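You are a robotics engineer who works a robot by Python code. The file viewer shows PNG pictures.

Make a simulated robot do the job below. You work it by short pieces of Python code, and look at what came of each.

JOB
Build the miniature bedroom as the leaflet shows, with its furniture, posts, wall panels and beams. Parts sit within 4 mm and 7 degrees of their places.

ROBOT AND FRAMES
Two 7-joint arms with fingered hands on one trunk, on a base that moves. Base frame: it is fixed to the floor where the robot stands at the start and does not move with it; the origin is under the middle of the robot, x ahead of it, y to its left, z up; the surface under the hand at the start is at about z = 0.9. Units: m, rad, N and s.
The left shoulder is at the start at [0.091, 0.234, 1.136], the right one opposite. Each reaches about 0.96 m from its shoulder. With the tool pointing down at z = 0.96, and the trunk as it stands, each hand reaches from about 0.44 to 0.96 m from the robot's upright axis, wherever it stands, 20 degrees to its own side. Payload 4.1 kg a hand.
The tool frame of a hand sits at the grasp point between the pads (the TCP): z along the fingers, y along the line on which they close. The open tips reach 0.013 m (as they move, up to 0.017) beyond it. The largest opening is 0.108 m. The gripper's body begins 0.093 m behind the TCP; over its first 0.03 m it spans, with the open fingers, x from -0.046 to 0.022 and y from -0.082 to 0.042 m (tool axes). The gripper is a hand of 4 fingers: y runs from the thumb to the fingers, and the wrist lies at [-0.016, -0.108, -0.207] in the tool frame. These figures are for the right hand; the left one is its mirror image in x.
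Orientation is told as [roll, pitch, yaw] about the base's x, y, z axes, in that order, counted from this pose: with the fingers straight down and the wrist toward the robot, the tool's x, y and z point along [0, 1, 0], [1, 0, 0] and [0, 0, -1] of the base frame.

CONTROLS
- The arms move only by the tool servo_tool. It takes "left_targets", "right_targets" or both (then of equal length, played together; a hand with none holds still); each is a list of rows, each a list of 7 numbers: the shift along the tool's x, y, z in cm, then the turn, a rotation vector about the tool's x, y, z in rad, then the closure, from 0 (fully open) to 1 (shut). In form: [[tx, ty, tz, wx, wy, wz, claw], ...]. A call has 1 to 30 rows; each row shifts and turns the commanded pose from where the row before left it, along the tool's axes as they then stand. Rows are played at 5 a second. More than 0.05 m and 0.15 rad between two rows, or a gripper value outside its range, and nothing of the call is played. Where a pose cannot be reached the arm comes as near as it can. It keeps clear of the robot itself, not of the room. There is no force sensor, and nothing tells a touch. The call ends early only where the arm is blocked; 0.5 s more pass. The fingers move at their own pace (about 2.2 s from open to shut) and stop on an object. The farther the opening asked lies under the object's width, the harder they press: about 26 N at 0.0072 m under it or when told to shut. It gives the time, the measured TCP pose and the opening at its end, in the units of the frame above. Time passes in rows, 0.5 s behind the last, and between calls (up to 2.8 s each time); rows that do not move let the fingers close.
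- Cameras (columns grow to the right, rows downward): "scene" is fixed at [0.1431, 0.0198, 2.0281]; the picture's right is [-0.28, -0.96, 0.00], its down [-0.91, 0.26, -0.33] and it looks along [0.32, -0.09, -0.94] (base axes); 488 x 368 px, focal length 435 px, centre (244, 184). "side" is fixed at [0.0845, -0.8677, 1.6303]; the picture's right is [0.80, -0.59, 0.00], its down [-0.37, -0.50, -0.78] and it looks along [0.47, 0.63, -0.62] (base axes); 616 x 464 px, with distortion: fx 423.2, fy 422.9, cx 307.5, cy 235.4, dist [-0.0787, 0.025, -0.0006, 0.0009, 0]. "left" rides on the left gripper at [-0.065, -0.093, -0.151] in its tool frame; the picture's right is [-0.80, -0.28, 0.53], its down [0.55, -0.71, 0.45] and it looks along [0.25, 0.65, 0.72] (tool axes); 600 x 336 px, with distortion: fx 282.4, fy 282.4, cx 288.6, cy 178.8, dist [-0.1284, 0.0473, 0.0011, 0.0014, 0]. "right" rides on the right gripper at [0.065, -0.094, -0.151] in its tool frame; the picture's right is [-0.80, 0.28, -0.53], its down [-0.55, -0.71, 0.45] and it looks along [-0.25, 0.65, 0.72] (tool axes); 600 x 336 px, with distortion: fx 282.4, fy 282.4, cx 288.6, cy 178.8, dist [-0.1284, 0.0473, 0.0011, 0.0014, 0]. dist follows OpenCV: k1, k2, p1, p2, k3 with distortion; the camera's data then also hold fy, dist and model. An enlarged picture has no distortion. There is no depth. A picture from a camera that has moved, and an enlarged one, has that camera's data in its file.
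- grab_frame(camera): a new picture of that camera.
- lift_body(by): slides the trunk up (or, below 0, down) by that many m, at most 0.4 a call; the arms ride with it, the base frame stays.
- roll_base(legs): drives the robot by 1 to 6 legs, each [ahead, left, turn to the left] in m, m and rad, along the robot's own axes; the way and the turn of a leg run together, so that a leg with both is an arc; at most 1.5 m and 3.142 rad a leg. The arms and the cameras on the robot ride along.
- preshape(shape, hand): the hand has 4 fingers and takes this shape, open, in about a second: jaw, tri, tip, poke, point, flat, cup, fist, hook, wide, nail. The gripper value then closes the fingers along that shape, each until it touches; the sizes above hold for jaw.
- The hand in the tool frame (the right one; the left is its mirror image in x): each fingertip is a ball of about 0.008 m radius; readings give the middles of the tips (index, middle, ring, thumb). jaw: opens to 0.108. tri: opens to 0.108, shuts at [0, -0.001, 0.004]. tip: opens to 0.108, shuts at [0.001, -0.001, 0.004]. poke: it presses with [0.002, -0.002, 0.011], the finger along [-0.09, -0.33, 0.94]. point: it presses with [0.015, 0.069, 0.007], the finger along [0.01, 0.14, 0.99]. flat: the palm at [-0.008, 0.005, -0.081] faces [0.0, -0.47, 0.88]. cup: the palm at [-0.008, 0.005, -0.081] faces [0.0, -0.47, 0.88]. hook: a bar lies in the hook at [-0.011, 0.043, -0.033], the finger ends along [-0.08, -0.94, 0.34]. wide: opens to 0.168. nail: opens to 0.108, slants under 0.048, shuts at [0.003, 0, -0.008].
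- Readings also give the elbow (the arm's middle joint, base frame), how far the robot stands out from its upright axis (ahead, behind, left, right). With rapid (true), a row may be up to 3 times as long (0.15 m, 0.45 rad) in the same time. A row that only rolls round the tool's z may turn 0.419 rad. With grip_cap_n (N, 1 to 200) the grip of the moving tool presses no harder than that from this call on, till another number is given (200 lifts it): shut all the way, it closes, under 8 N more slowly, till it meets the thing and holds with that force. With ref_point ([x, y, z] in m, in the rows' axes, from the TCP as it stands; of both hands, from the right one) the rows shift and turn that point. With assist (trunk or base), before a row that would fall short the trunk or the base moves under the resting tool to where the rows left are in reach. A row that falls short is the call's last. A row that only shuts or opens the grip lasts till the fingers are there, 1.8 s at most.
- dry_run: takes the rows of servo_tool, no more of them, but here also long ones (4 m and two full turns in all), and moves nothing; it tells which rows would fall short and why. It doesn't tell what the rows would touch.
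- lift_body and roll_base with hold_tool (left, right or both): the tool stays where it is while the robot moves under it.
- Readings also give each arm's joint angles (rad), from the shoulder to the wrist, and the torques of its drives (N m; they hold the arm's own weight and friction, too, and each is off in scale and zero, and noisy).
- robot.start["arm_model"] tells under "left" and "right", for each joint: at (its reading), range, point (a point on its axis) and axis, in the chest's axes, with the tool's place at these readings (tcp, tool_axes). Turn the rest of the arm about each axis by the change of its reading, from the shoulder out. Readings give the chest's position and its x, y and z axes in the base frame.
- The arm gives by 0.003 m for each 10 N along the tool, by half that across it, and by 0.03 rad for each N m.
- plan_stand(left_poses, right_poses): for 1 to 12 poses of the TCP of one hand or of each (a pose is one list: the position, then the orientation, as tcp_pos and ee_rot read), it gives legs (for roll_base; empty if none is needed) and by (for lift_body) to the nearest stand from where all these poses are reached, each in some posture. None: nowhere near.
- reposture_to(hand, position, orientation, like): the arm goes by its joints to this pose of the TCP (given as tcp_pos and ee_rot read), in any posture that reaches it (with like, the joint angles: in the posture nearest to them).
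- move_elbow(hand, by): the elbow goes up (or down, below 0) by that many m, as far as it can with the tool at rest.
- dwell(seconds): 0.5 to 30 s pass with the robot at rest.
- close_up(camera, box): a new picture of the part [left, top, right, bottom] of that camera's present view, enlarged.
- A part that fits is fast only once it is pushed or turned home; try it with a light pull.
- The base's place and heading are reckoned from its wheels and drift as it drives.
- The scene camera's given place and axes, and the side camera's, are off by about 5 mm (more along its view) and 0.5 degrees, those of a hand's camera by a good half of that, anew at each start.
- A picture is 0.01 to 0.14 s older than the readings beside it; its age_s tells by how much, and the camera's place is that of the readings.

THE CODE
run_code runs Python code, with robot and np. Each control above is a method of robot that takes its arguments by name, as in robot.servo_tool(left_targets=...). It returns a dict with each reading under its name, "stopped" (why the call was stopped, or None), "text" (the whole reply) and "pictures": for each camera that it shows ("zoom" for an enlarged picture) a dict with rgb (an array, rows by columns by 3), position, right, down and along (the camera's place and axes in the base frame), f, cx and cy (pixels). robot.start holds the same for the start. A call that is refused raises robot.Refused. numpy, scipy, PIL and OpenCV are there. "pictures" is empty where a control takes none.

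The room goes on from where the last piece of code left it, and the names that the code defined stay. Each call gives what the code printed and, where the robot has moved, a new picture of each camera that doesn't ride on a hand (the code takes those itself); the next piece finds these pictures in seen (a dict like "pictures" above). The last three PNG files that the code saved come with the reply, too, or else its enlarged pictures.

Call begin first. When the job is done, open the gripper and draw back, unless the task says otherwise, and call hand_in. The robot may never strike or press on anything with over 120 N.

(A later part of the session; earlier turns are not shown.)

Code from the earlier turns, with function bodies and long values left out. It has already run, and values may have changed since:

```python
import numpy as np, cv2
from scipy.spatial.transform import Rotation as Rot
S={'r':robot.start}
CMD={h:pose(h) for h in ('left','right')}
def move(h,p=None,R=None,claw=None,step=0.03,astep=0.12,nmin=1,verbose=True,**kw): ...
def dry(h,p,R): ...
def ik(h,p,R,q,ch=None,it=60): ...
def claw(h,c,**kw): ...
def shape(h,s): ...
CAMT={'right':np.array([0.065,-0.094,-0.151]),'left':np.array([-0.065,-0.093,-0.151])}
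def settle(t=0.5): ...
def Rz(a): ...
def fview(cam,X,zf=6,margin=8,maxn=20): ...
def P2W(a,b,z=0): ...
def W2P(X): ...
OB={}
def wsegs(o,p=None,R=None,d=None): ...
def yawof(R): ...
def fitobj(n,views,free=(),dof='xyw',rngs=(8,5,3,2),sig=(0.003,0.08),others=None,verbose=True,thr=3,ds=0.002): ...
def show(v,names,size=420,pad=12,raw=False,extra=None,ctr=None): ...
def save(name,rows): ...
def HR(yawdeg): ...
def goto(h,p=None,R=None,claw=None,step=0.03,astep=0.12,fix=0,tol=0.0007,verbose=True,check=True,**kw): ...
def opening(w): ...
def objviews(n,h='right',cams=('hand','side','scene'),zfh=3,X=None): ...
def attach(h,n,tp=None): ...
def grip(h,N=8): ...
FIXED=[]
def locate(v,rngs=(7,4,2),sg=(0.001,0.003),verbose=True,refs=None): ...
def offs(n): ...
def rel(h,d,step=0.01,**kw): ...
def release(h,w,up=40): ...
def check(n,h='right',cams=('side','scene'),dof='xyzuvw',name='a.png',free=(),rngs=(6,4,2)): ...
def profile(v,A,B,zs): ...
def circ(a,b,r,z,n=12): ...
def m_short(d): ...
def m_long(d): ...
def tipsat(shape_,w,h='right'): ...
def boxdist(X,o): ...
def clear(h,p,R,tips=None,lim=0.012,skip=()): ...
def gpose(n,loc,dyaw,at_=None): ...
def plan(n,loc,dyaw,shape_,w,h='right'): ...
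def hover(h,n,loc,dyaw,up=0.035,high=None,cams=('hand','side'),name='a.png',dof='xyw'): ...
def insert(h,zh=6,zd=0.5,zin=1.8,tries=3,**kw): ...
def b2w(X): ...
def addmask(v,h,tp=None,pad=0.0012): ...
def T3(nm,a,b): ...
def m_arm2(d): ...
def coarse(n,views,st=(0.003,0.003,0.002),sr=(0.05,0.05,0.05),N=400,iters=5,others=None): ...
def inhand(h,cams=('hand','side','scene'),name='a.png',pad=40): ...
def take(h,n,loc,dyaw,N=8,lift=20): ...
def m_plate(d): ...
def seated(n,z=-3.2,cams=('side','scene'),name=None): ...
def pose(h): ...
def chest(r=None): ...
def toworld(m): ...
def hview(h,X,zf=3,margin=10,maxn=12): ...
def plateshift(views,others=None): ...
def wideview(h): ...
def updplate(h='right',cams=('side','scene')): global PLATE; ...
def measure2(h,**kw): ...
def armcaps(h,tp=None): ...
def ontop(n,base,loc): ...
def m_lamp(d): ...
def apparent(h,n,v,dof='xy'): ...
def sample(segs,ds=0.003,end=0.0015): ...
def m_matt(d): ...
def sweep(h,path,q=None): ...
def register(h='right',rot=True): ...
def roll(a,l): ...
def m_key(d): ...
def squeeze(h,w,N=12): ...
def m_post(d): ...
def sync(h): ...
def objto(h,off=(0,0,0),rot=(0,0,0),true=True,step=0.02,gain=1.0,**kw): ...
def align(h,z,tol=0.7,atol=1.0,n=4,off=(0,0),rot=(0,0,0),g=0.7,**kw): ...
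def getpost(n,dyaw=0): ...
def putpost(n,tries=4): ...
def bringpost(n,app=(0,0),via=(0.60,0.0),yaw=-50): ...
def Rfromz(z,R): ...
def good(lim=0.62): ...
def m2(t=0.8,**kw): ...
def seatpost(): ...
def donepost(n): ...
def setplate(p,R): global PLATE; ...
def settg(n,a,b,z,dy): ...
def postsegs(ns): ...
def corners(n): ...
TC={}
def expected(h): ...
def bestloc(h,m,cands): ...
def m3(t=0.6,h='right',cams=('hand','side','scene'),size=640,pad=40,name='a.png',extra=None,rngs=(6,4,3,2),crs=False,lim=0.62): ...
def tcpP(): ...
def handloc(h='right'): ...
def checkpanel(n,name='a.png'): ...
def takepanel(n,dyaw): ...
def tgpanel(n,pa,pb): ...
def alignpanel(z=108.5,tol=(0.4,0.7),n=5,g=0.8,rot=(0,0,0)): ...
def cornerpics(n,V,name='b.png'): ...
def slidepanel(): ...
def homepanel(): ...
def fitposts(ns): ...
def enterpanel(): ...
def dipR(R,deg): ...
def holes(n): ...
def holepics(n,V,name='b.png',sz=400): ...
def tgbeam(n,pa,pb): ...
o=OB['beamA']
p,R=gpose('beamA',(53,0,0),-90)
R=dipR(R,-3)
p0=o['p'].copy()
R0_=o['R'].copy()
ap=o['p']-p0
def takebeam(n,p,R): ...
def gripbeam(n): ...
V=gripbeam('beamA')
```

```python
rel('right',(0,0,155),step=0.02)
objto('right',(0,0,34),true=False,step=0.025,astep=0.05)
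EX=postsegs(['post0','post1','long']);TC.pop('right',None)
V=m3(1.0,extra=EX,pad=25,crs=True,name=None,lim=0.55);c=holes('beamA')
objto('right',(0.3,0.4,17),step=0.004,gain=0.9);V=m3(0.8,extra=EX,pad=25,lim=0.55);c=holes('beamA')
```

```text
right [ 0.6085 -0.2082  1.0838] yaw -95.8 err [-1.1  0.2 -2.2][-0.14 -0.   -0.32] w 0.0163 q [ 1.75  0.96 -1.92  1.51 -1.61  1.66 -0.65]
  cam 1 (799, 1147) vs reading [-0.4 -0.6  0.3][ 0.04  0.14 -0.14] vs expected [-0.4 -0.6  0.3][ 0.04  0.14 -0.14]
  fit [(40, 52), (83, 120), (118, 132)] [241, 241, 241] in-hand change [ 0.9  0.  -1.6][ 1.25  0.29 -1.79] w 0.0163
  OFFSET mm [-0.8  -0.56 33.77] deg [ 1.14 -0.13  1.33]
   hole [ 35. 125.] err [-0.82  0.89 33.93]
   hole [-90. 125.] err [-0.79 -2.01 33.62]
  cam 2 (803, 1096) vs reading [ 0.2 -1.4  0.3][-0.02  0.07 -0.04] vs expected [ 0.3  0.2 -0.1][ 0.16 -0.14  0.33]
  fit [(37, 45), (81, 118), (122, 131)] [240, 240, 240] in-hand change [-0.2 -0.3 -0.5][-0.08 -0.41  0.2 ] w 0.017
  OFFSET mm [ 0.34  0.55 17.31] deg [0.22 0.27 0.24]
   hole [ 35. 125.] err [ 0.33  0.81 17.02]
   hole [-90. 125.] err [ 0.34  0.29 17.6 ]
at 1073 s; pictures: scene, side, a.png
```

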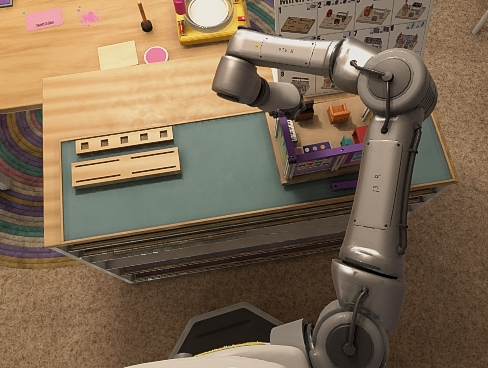

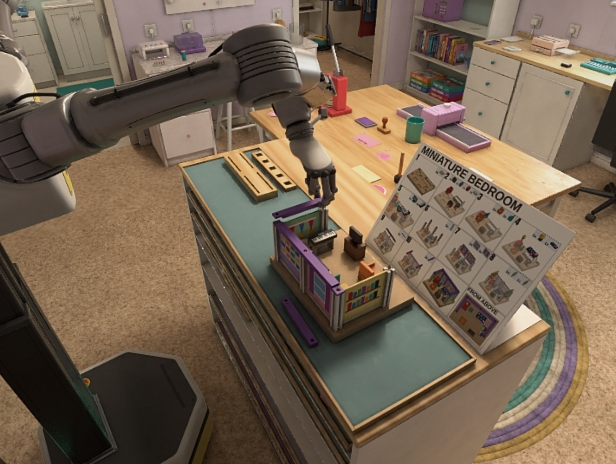

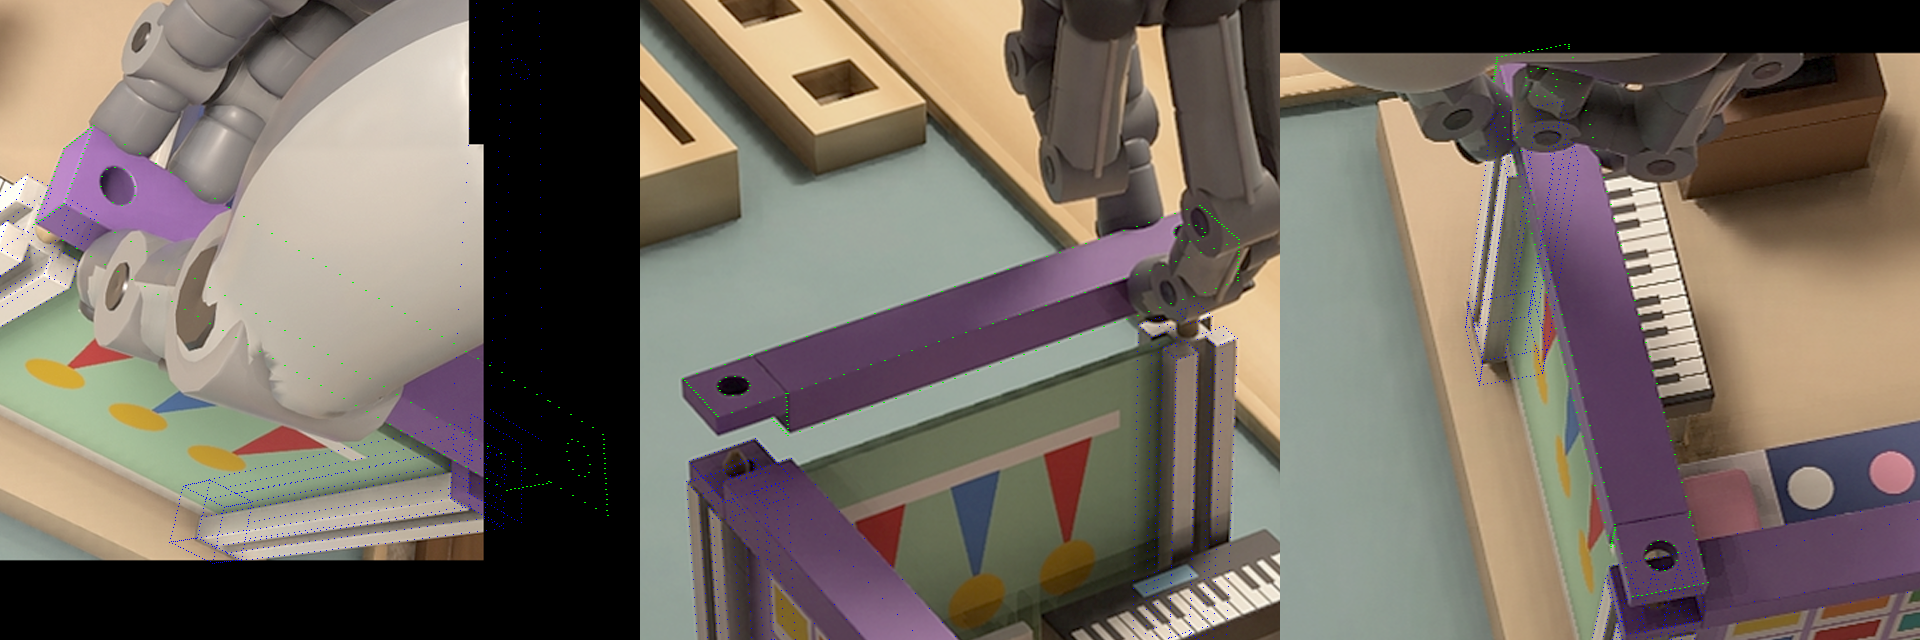

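```python
objto('right',(0.5,0.3,13),step=0.002,gain=0.6);rel('right',(0,0,-5),step=0.0015);V=m3(0.6,extra=EX,pad=25,lim=0.55);c=holes('beamA');holepics('beamA',V)
```

```text
cam 7 (778, 1093) vs reading [-0.6 -0.1  0.2][ 0.03  0.04 -0.04] vs expected [0.  0.5 1.6][0.19 0.12 0.14]
  fit [(45, 56), (86, 123), (126, 132)] [257, 257, 257] in-hand change [-0.1 -0.3  0.2][-0.73 -0.06  0.49] w 0.0162
  OFFSET mm [0.28 1.04 9.5 ] deg [-0.46  0.3  -0.25]
   hole [ 35. 125.] err [0.28 0.76 9.17]
   hole [-90. 125.] err [0.29 1.31 9.82]
at 1076 s; pictures: scene, side, a.png, b.png
```

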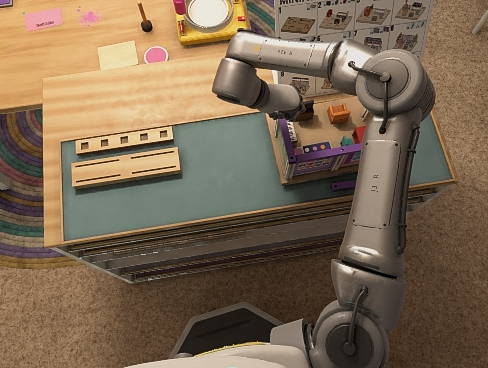

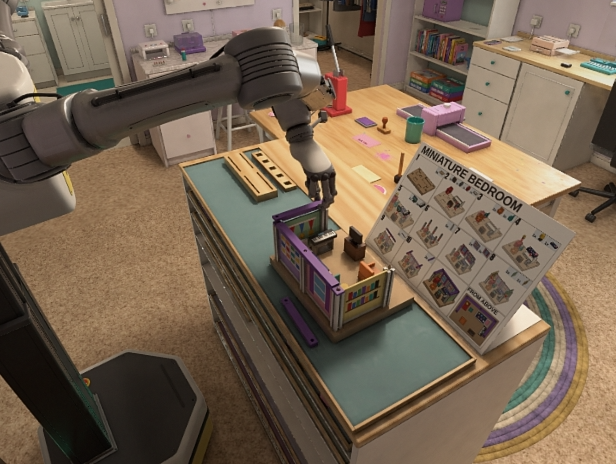

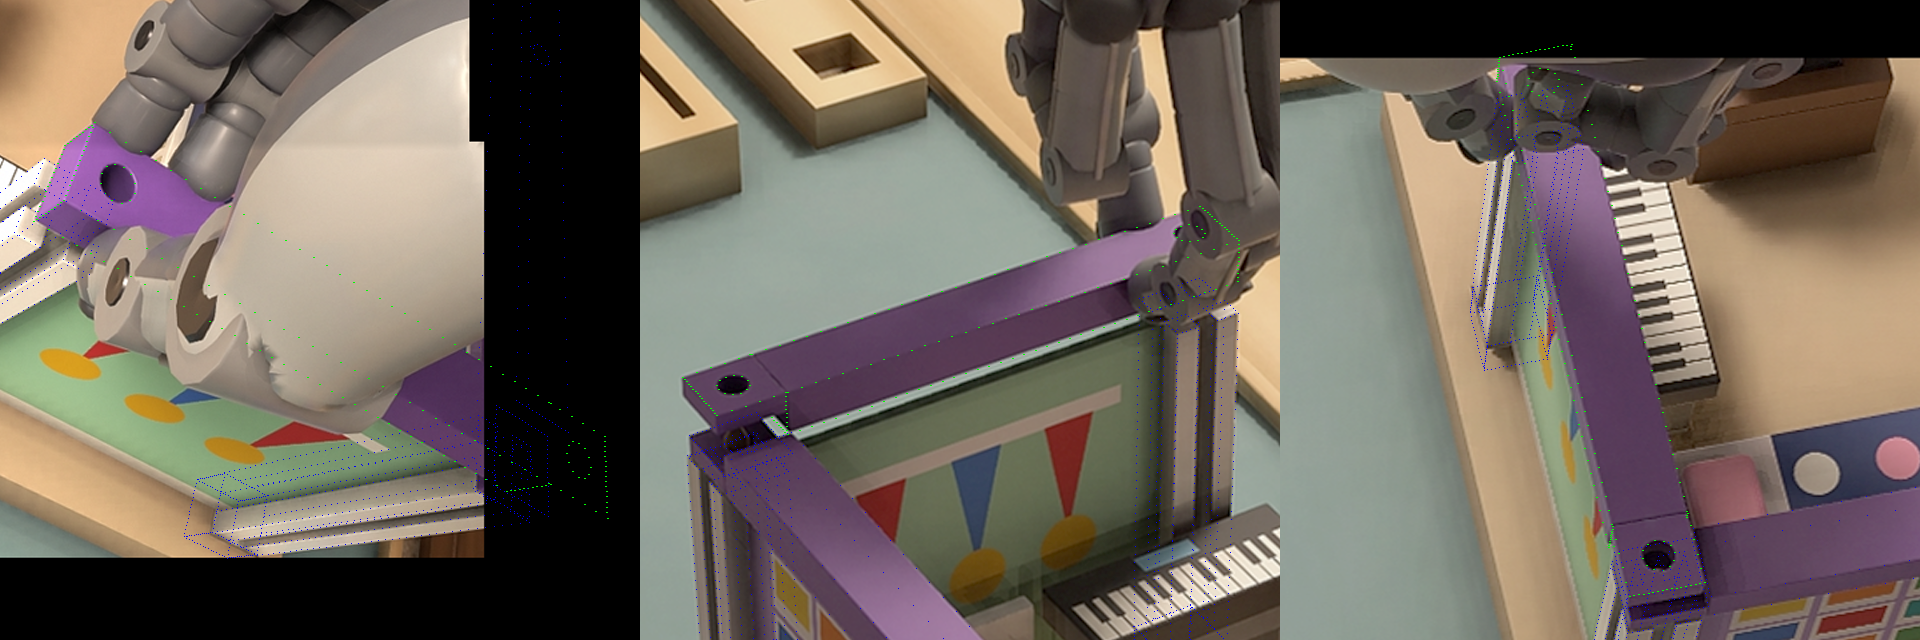

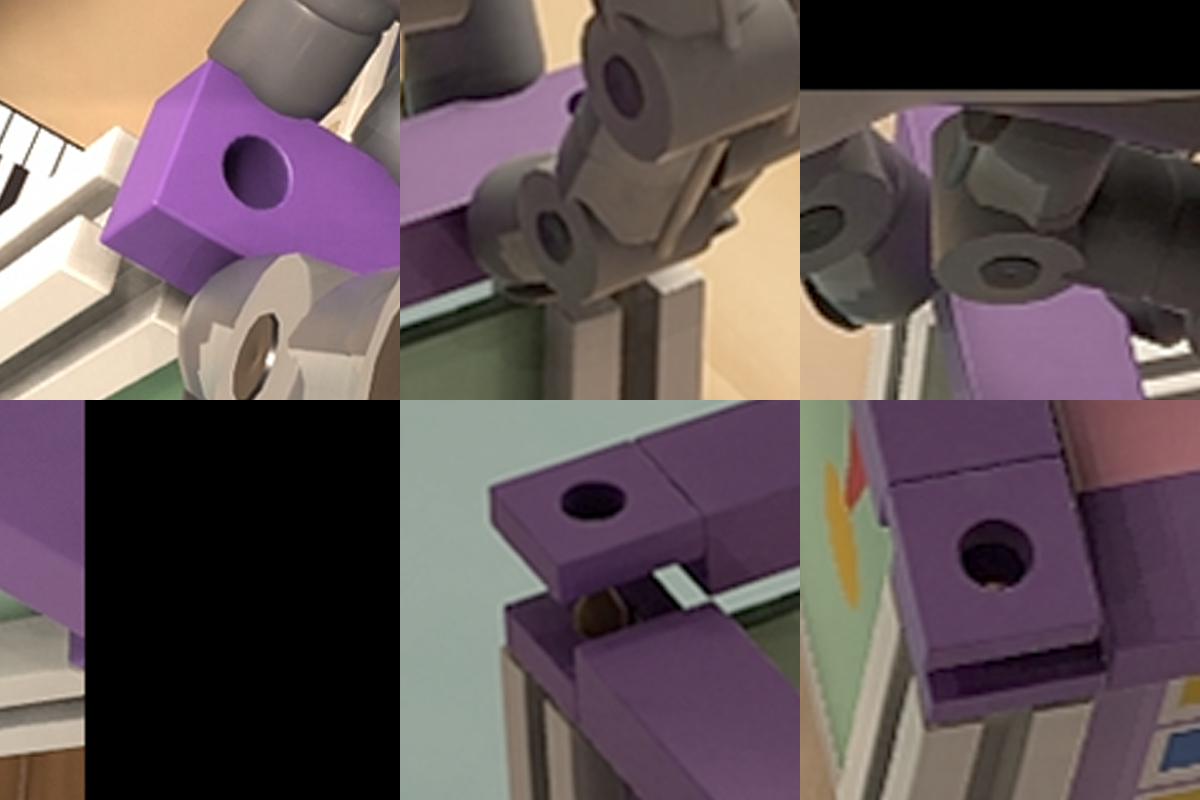

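```python
rel('right',(0.3,-0.6,-1.5),step=0.001);rel('right',(0,0,-4.5),step=0.001);V=m3(0.6,extra=EX,pad=25,lim=0.55);c=holes('beamA');holepics('beamA',V)
```

```text
cam 2 (792, 1070) vs reading [ 0.8 -0.9 -0.6][-0.03  0.05 -0.04] vs expected [-0.3 -0.8 -0.2][-0.06  0.01 -0.  ]
  fit [(44, 55), (92, 109), (121, 130)] [257] in-hand change [ 0.   0.  -0.3][-0.06 -0.08 -0.05] w 0.0162
  OFFSET mm [ 0.39 -0.36  3.53] deg [-0.59  0.39 -0.21]
   hole [ 35. 125.] err [ 0.39 -0.59  3.11]
   hole [-90. 125.] err [ 0.4  -0.13  3.95]
at 1079 s; pictures: scene, side, a.png, b.png
```

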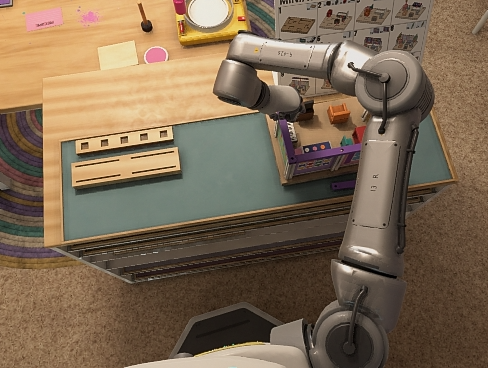

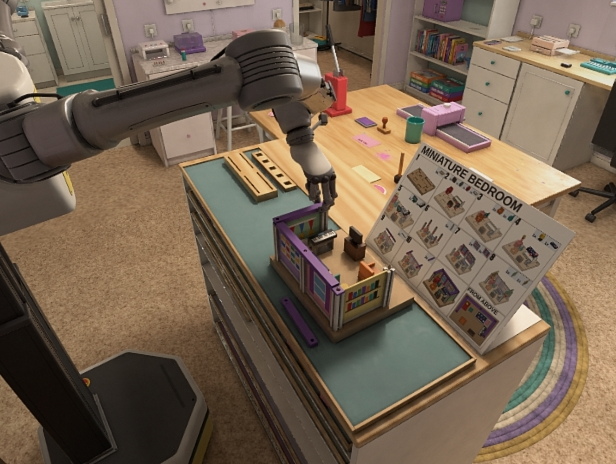

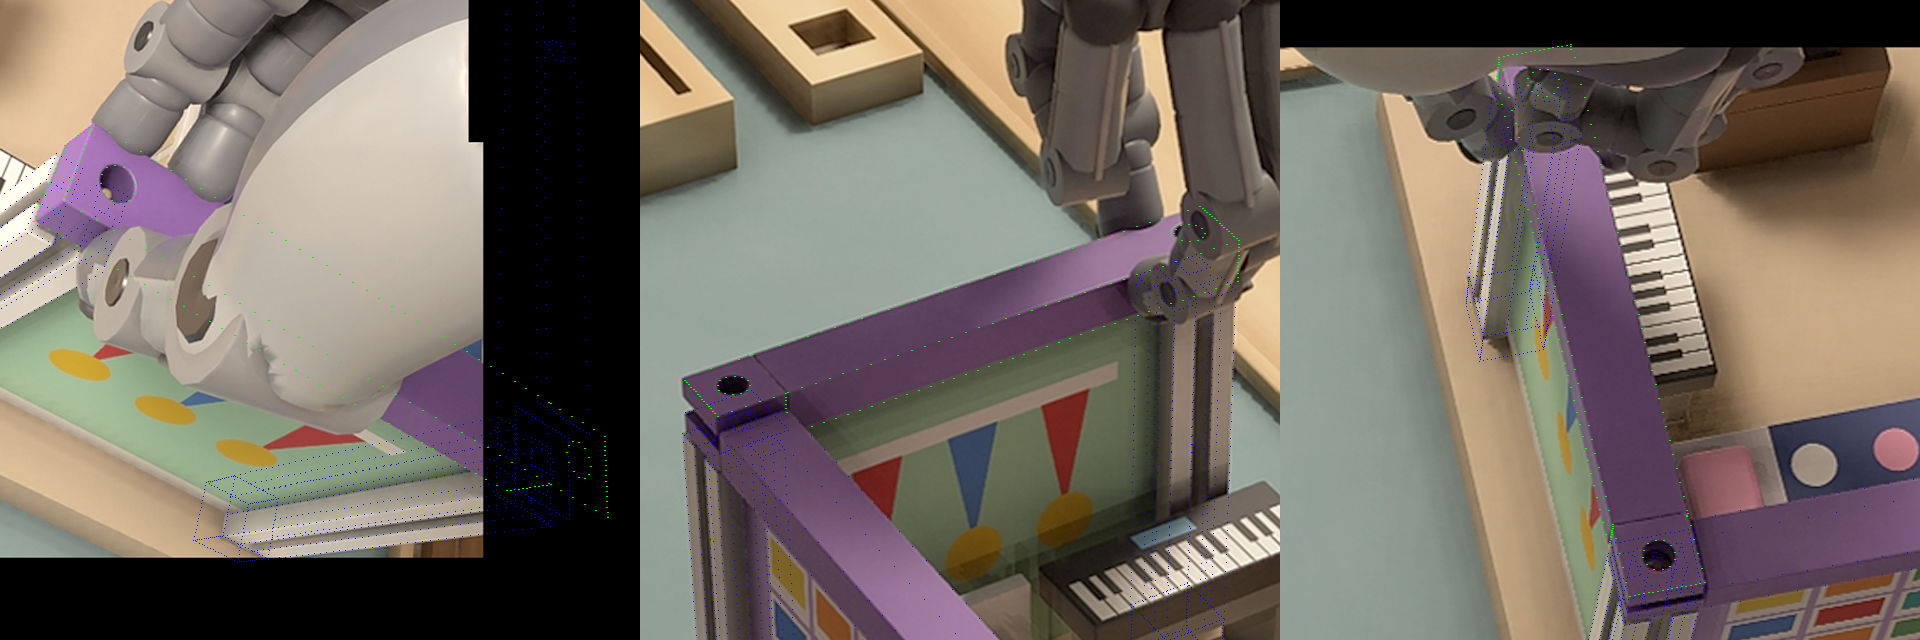

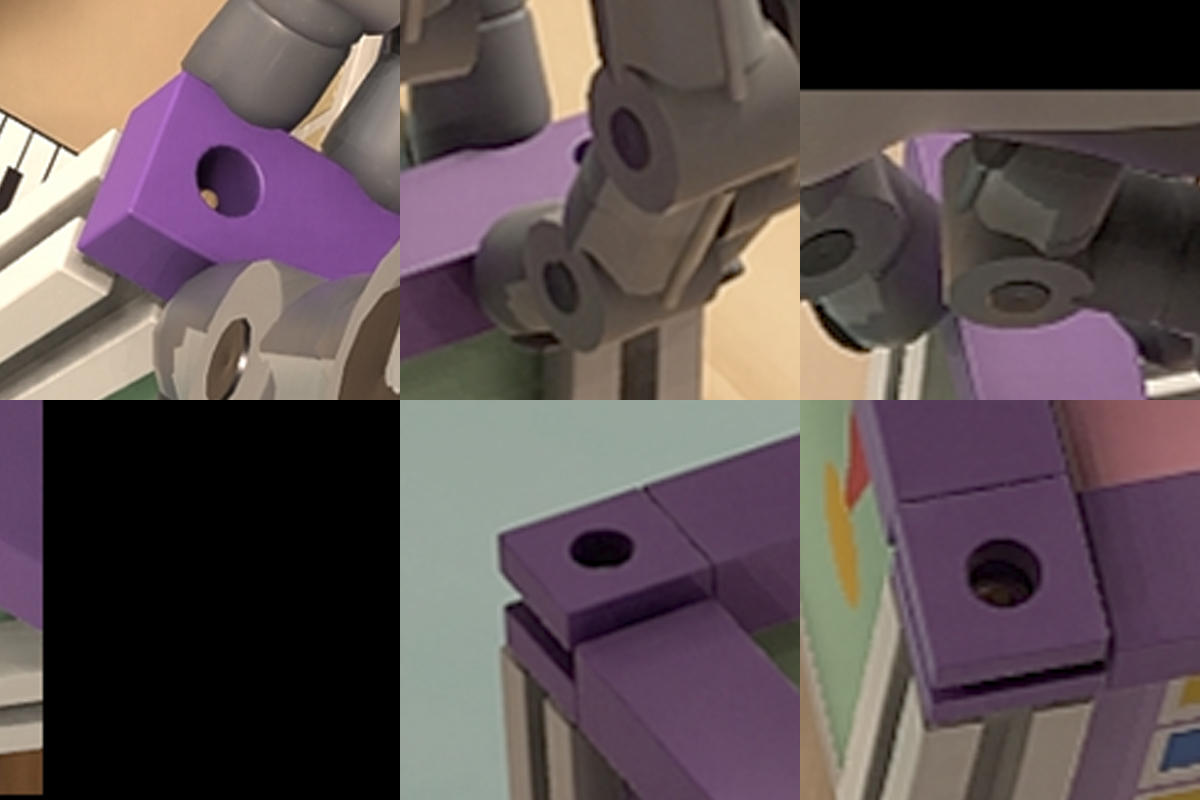

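```python
rel('right',(0,0.3,-3.8),step=0.001);V=m3(0.6,extra=None,pad=25,lim=0.55,name=None);c=holes('beamA')
if c[:,2].max()<1.8:
    release('right',30,0);rel('right',(0,0,15),step=0.005);rel('right',(0,0,45),step=0.02);TC.pop('right',None)
    goto('right',[0.62,0.15,1.14],HR(-97));V=updplate()
    V=objviews('beamA','right',('side','scene'));fitobj('beamA',V,dof='xyzuvw',rngs=(4,3,2),sig=(0.002,0.03));c=holes('beamA')
save('a.png',[[show(v,'beamA',640,25) for v in V]]);holepics('beamA',V)
```

```text
cam 2 (793, 1044) vs reading [ 0.3 -1.8 -0.1][-0.02  0.23 -0.09] vs expected [0.  0.4 0.3][-0.01  0.07 -0.04]
  fit [(39, 53), (78, 106), (121, 131)] [238, 238, 238] in-hand change [-0.2  0.   0.2][-0.09  0.52  0.13] w 0.0164
  OFFSET mm [ 0.15  0.34 -0.1 ] deg [-0.7  -0.06 -0.37]
   hole [ 35. 125.] err [ 0.14 -0.06 -0.03]
   hole [-90. 125.] err [ 0.15  0.73 -0.18]
open 0.0294
right [0.6193 0.1484 1.1389] yaw -97.2 err [-0.7 -1.6 -1.1][-0.35 -0.01 -0.18] w 0.0294 q [ 1.92  0.18 -1.87  0.87 -1.24  1.87 -0.55]
plate [ 0.5699 -0.3323  0.9323] P [-0.02  0.    0.  ] yaw -5.53 rel -0.02 tilt [0. 0.] {} [(59, 62), (92, 92)]
beamA [ 0.5546 -0.2052  1.0372] P [-27.48 125.   104.86] yaw -6.16 rel -0.63 tilt [-0.11  0.19] {} [(172, 188), (181, 199)]
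   hole [ 35. 125.] err [-0.   -0.54  0.08]
   hole [-90. 125.] err [ 0.01  0.6  -0.16]
at 1089 s; pictures: scene, side, a.png, b.png
```

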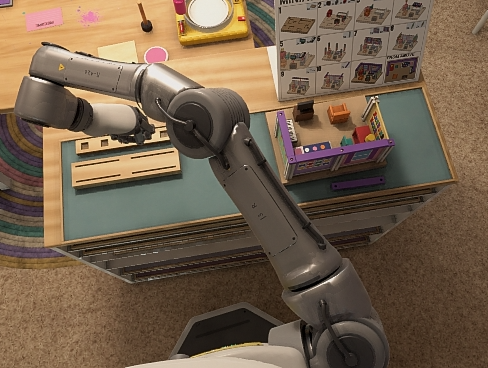

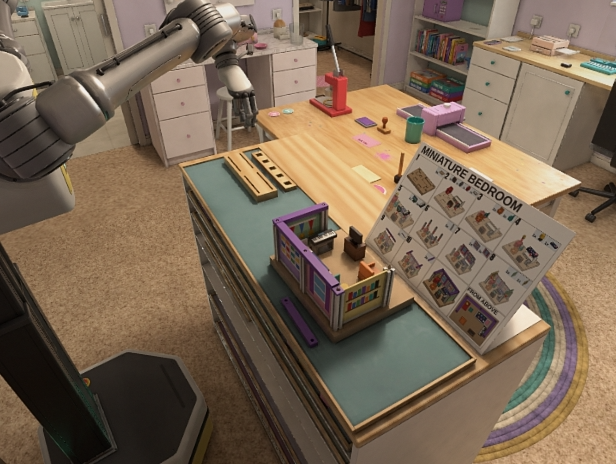

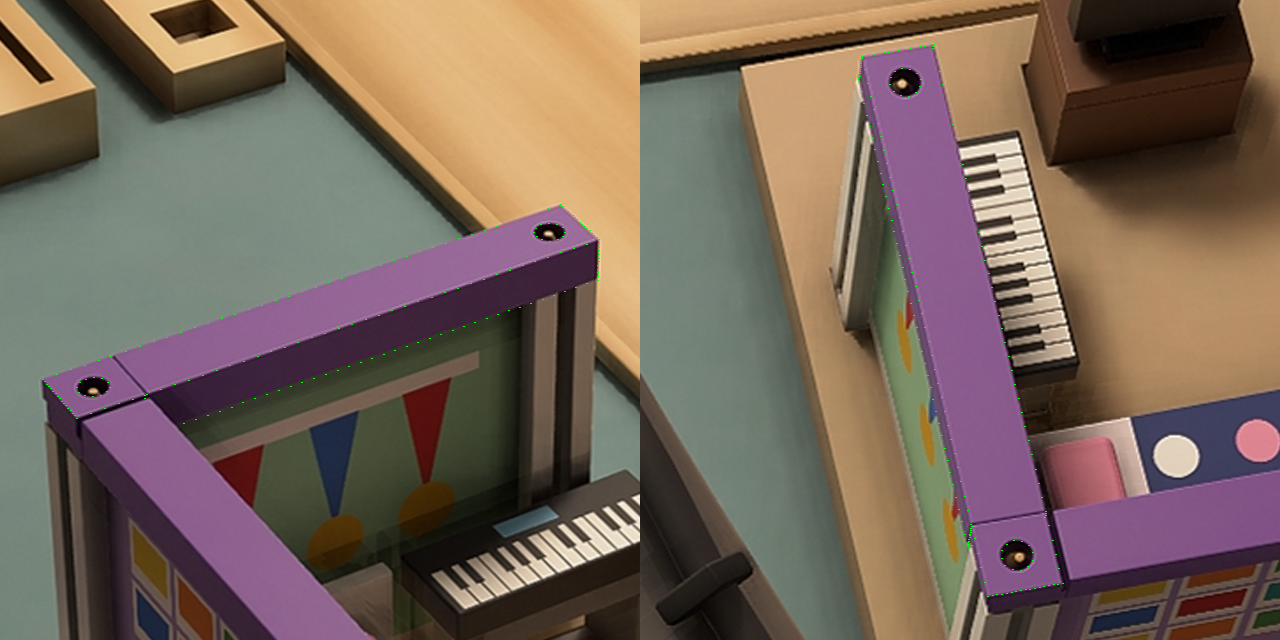

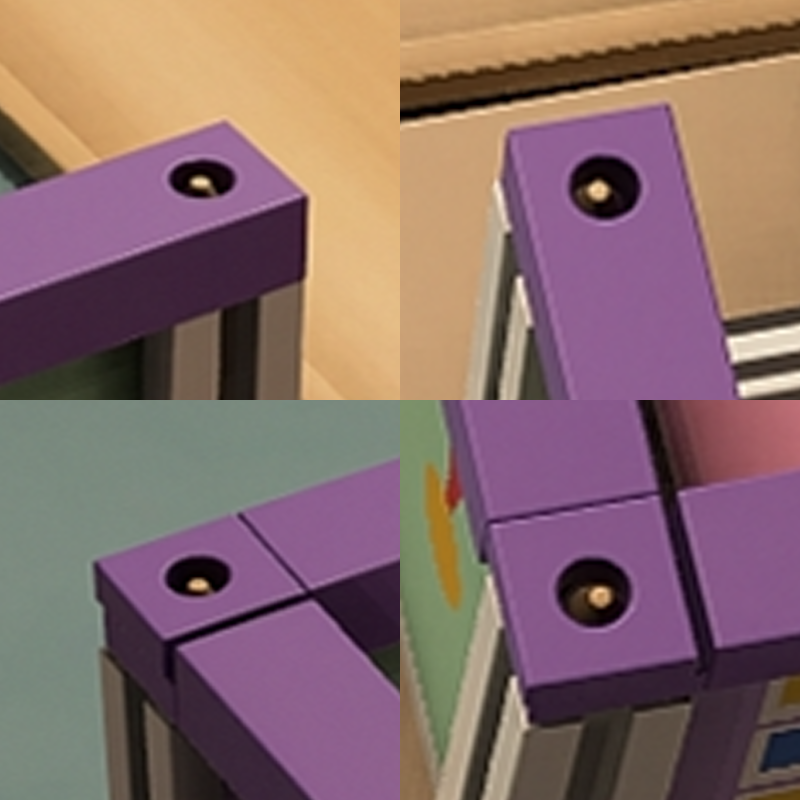

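```python
FIXED.append('beamA');o=OB['beamB']
V=objviews('beamB','right',('side','scene'));fitobj('beamB',V,dof='xyzw',rngs=(4,3,2),sig=(0.002,0.03))
goto('right',[0.50,-0.03,1.12],HR(-97));r=shape('right','point');print(r['right_fingertips'])
p=pose('right')[0];X=np.array([p+[i,j,k] for i in(-0.06,0.1) for j in (-0.09,0.14) for k in (-0.01,0.2)])
save('a.png',[[show(fview(c,X,4),'beamB',900,0,raw=True,ctr=X) for c in ('side','scene')]])
```

```text
beamB [ 0.4227 -0.3769  0.9086] P [-142.21  -58.57  -23.74] yaw -98.57 rel -93.05 tilt [0. 0.] {} [(190, 206), (190, 195)]
right [ 0.499  -0.0306  1.1195] yaw -97.1 err [-1.  -0.6 -0.5][ 0.06 -0.01 -0.12] w 0.0294 q [ 1.93  0.7  -1.91  1.76 -1.31  1.67 -0.18]
[[0.015, 0.0723, -0.0016], [-0.0109, -0.0081, -0.0586], [-0.0257, -0.0105, -0.0615], [0.0111, 0.0373, -0.0278]]
at 1093 s; pictures: scene, side, a.png
```

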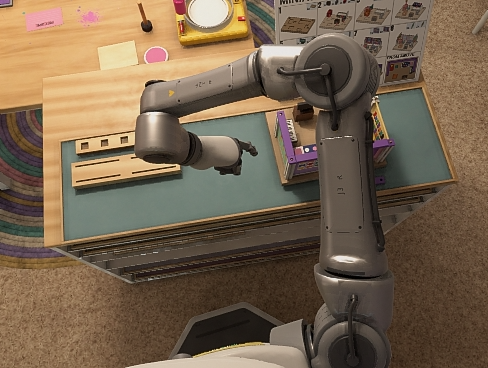

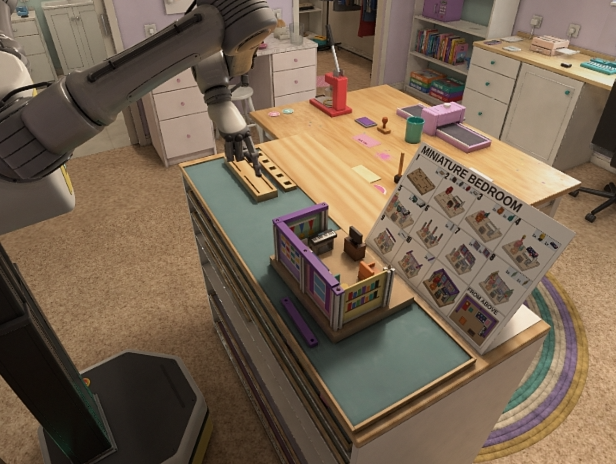

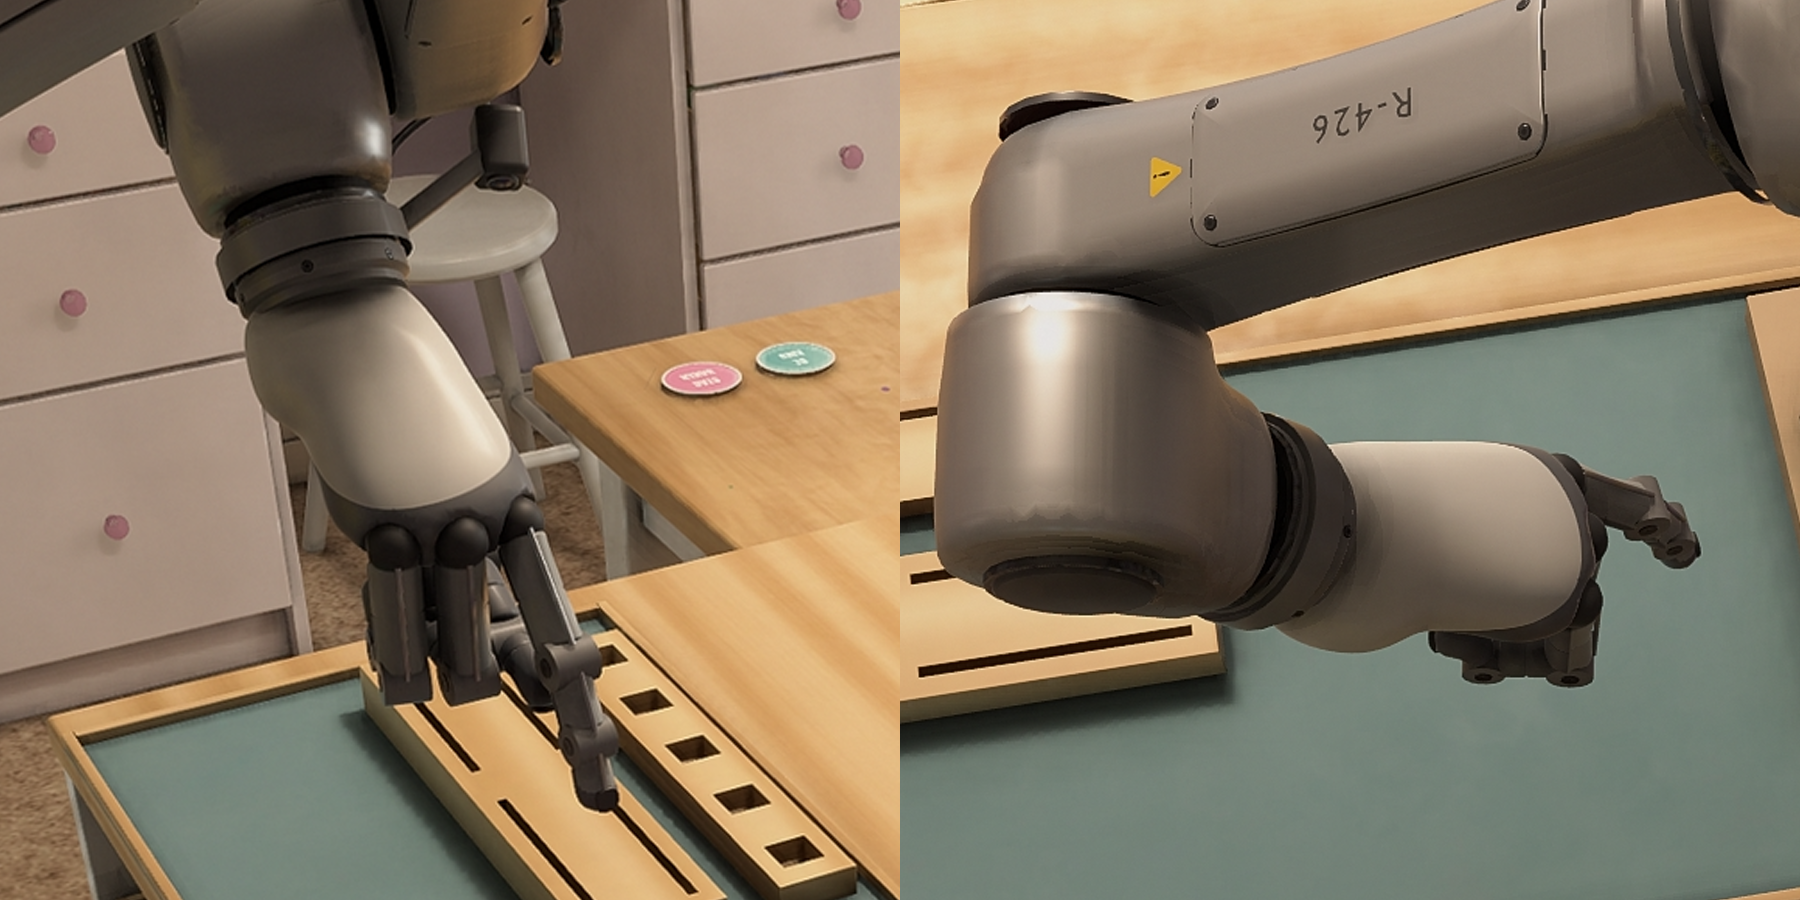

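```python
TIP=np.array([0.015,0.0723,-0.0016])
def pushpose(tip,yaw=-98.5,lean=10):
    R=HR(yaw)@Rot.from_rotvec([0,np.radians(lean),0]).as_matrix();return np.array(tip)-R@TIP,R
u=o['R'][:,0].copy();u[2]=0;u/=np.linalg.norm(u);rear=np.r_[o['p'][:2],0.9085+0.0105]-u*0.07125
for s in (-16,30,80,150):
    p,R=pushpose(rear+u*s/1000);print(s,W2P(rear+u*s/1000).round(1),W2P(p).round(1),'cam',W2P(p+R@CAMT['right']).round(0),clear('right',p,R,lim=0.035,skip=['beamB']))
p,R=pushpose(rear-u*0.016)
print(dry('right',p+[0,0,0.2],R)['text'][:120])
q=np.array(S['r']['right_joint angles'])
for pp in (p+[0,0,0.2],p+[0,0,0.1],p,p+u*0.08,p+u*0.17):
    q,ok=ik('right',pp,R,q);print(ok,q.round(2))
```

```text
-16 [-137.6   28.6  -13.3] [-148.3  101.5  -17.5] cam [-106.  193.  142.] {'plate': (21.1, 'i3'), 'post2': (34.0, 'i2'), 'rim': (18.4, 'r1'), 'mat': (0.5, 'i3')}
30 [-140.   -17.4  -13.3] [-150.7   55.6  -17.5] cam [-108.  147.  142.] {'plate': (23.5, 'i3'), 'post1': (16.5, 'cam'), 'post2': (33.3, 'i3'), 'purple': (30.1, 'cam'), 'green': (29.4, 'cam'), 'beamA': (10.3, 'cam'), 'long': (15.9, 'cam'), 'rim': (18.7, 'r1'), 'mat': (0.5, 'i3')}
80 [-142.7  -67.3  -13.3] [-153.4    5.6  -17.5] cam [-111.   98.  142.] {'plate': (26.2, 'i3'), 'post1': (20.7, 'cam'), 'purple': (22.8, 'cam'), 'green': (33.3, 'cam'), 'beamA': (14.4, 'cam'), 'long': (8.3, 'cam'), 'rim': (19.0, 'r1'), 'mat': (0.5, 'i3')}
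150 [-146.4 -137.2  -13.3] [-157.1  -64.3  -17.5] cam [-115.   28.  142.] {'plate': (29.9, 'i3'), 'post2': (22.3, 'cam'), 'purple': (24.4, 'cam'), 'long': (10.0, 'cam'), 'rim': (19.5, 'i3'), 'mat': (0.5, 'i3')}
every row is in reach
right fingertips at the last pose, as now bent (base frame): [[0.437, -0.284, 1.118], [0.413, -0.2
True [ 1.96  1.18 -2.09  2.23 -1.65  1.59 -0.06]
True [ 1.76  1.03 -2.14  2.16 -1.81  1.48  0.1 ]
True [ 1.55  0.88 -2.18  2.02 -1.95  1.39  0.2 ]
True [ 1.56  1.07 -2.28  2.05 -2.07  1.31  0.1 ]
True [ 1.58  1.27 -2.38  2.02 -2.18  1.19 -0.05]
at 1093 s; pictures: scene, side
```

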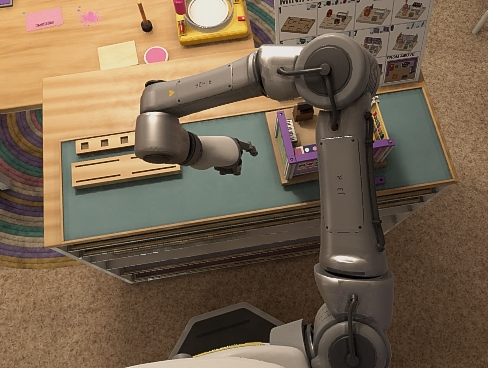

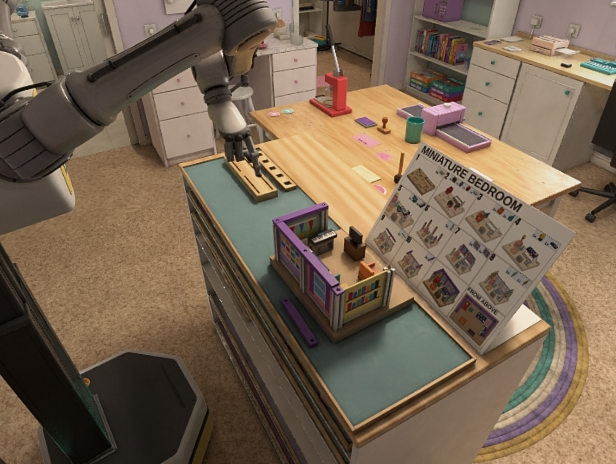

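```python
rear[2]=0.9085+0.0112
for s in (30,80,150):
    p,R=pushpose(rear+u*s/1000,lean=16);print(s,clear('right',p,R,lim=0.025,skip=['beamB']))
p,R=pushpose(rear-u*0.018,lean=16)
goto('right',p+[0,0,0.19],R);goto('right',p+[0,0,0.012],R,step=0.015,fix=1)
def tippic(name='a.png'):
    tp,Rt=pose('right');t=tp+Rt@np.array(S['r']['right_fingertips'][0]);print('tip',W2P(t).round(1))
    V=objviews('beamB','right',('side','scene'),X=np.r_[wsegs(o).reshape(-1,3),[t+[0.02,0.02,0.03],t-[0.02,0.02,0.02]]]);ex=np.array([[t+np.array(d)*0.008,t-np.array(d)*0.008] for d in np.eye(3)])
    save(name,[[show(v,'beamB',800,90,extra=ex) for v in V]]);return V
V=tippic()
```

```text
30 {'plate': (23.5, 'i3'), 'beamA': (20.6, 'cam'), 'rim': (15.5, 'r1'), 'mat': (1.2, 'i3')}
80 {'beamA': (24.0, 'cam'), 'long': (20.0, 'cam'), 'rim': (16.0, 'r1'), 'mat': (1.2, 'i3')}
150 {'long': (22.6, 'cam'), 'rim': (16.8, 'r1'), 'mat': (1.2, 'i3')}
right [ 0.433  -0.2161  1.1032] yaw -98.6 err [ 0.1 -1.  -0.9][ 0.08  0.12 -0.11] w 0.1036 q [ 1.97  1.14 -2.13  2.29 -1.74  1.56  0.1 ]
right [ 0.4318 -0.2161  0.9268] yaw -98.6 err [-1.1 -1.   0.7][ 0.02 -0.22 -0.06] w 0.1036 q [ 1.57  0.87 -2.18  2.11 -2.03  1.45  0.36]
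tip [-138.4   32.7   -0.3]
at 1099 s; pictures: scene, side, a.png
```

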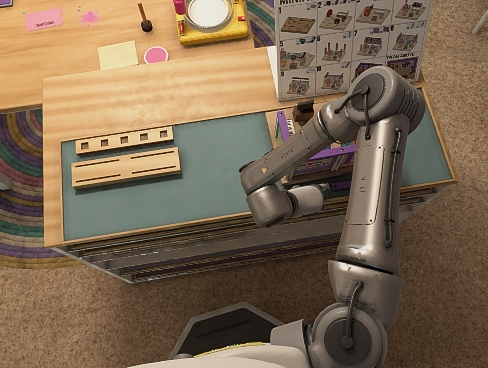

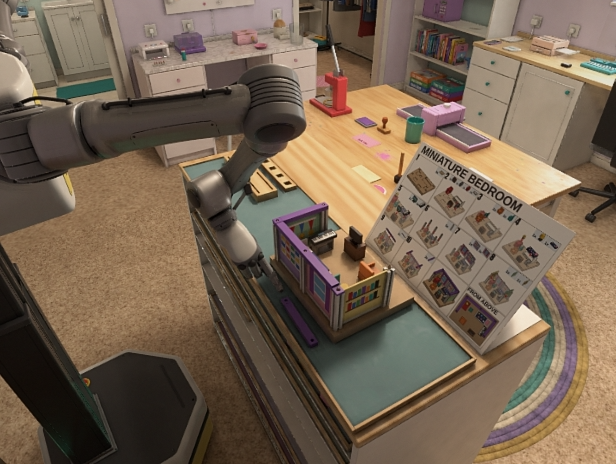

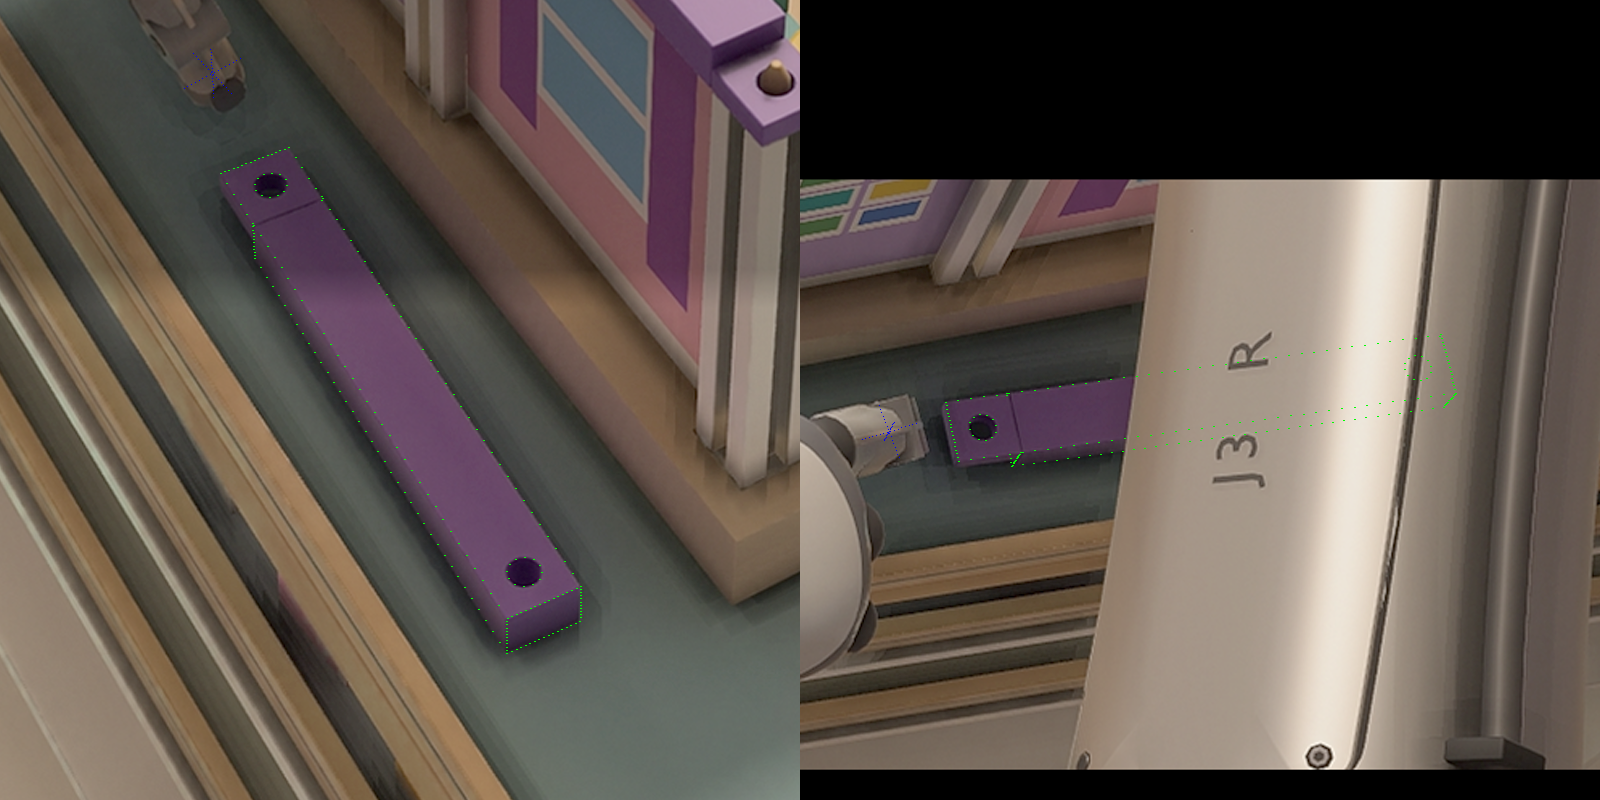

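```python
goto('right',p,R,step=0.004,fix=1);move('right',CMD['right'][0]+u*0.0085,step=0.003,verbose=False)
GOAL=P2W(-126,-222,-23.8)
def pushstep(s=30,k=2.0):
    psi=np.radians(yawof(o['R']));d=GOAL-o['p'];dl=np.arctan2(d[1],d[0])-psi;dev=np.clip(-k*dl,-0.3,0.3) if np.linalg.norm(d[:2])>0.045 else 0
    w=np.array([np.cos(psi+dev),np.sin(psi+dev),0]);move('right',CMD['right'][0]+w*s/1000,step=0.004,verbose=False);settle(0.5)
    u=np.array([np.cos(psi),np.sin(psi),0]);dpsi=-np.sin(dev)*s/100;rear=o['p']-u*0.07125+w*s/1000;o['R']=Rz(psi+dpsi);o['p']=rear+o['R'][:,0]*0.07125
    V=objviews('beamB','right',('side','scene'));coarse('beamB',V,st=(0.003,0.003,0),sr=(0.0001,0.0001,0.03));fitobj('beamB',V,dof='xyw',rngs=(4,3,2));o['R']=Rz(np.radians(yawof(o['R'])))
    tp,Rt=pose('right');t=tp+Rt@np.array(S['r']['right_fingertips'][0]);print('dev',round(np.degrees(dev),1),'tip in beam',(o['R'].T@(t-o['p'])*1000).round(1))
    return V
V=pushstep();V=tippic()
```

```text
right [ 0.4328 -0.216   0.9137] yaw -98.6 err [-0.1 -0.9 -0.4][ 0.02 -0.22 -0.06] w 0.1036 q [ 1.56  0.85 -2.2   2.08 -2.04  1.43  0.37]
  coarse [ 2.3  3.1 -0. ][-0.   -0.   -0.93]
beamB [ 0.4185 -0.4009  0.9086] P [-144.13  -82.89  -23.74] yaw -94.4 rel -88.87 tilt [-0.  0.] {} [(192, 196), (26, 26)]
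dev -17.2 tip in beam [-80.3  -2.6   9. ]
tip [-148.3   -2.7  -14.7]
at 1104 s; pictures: scene, side, a.png
```

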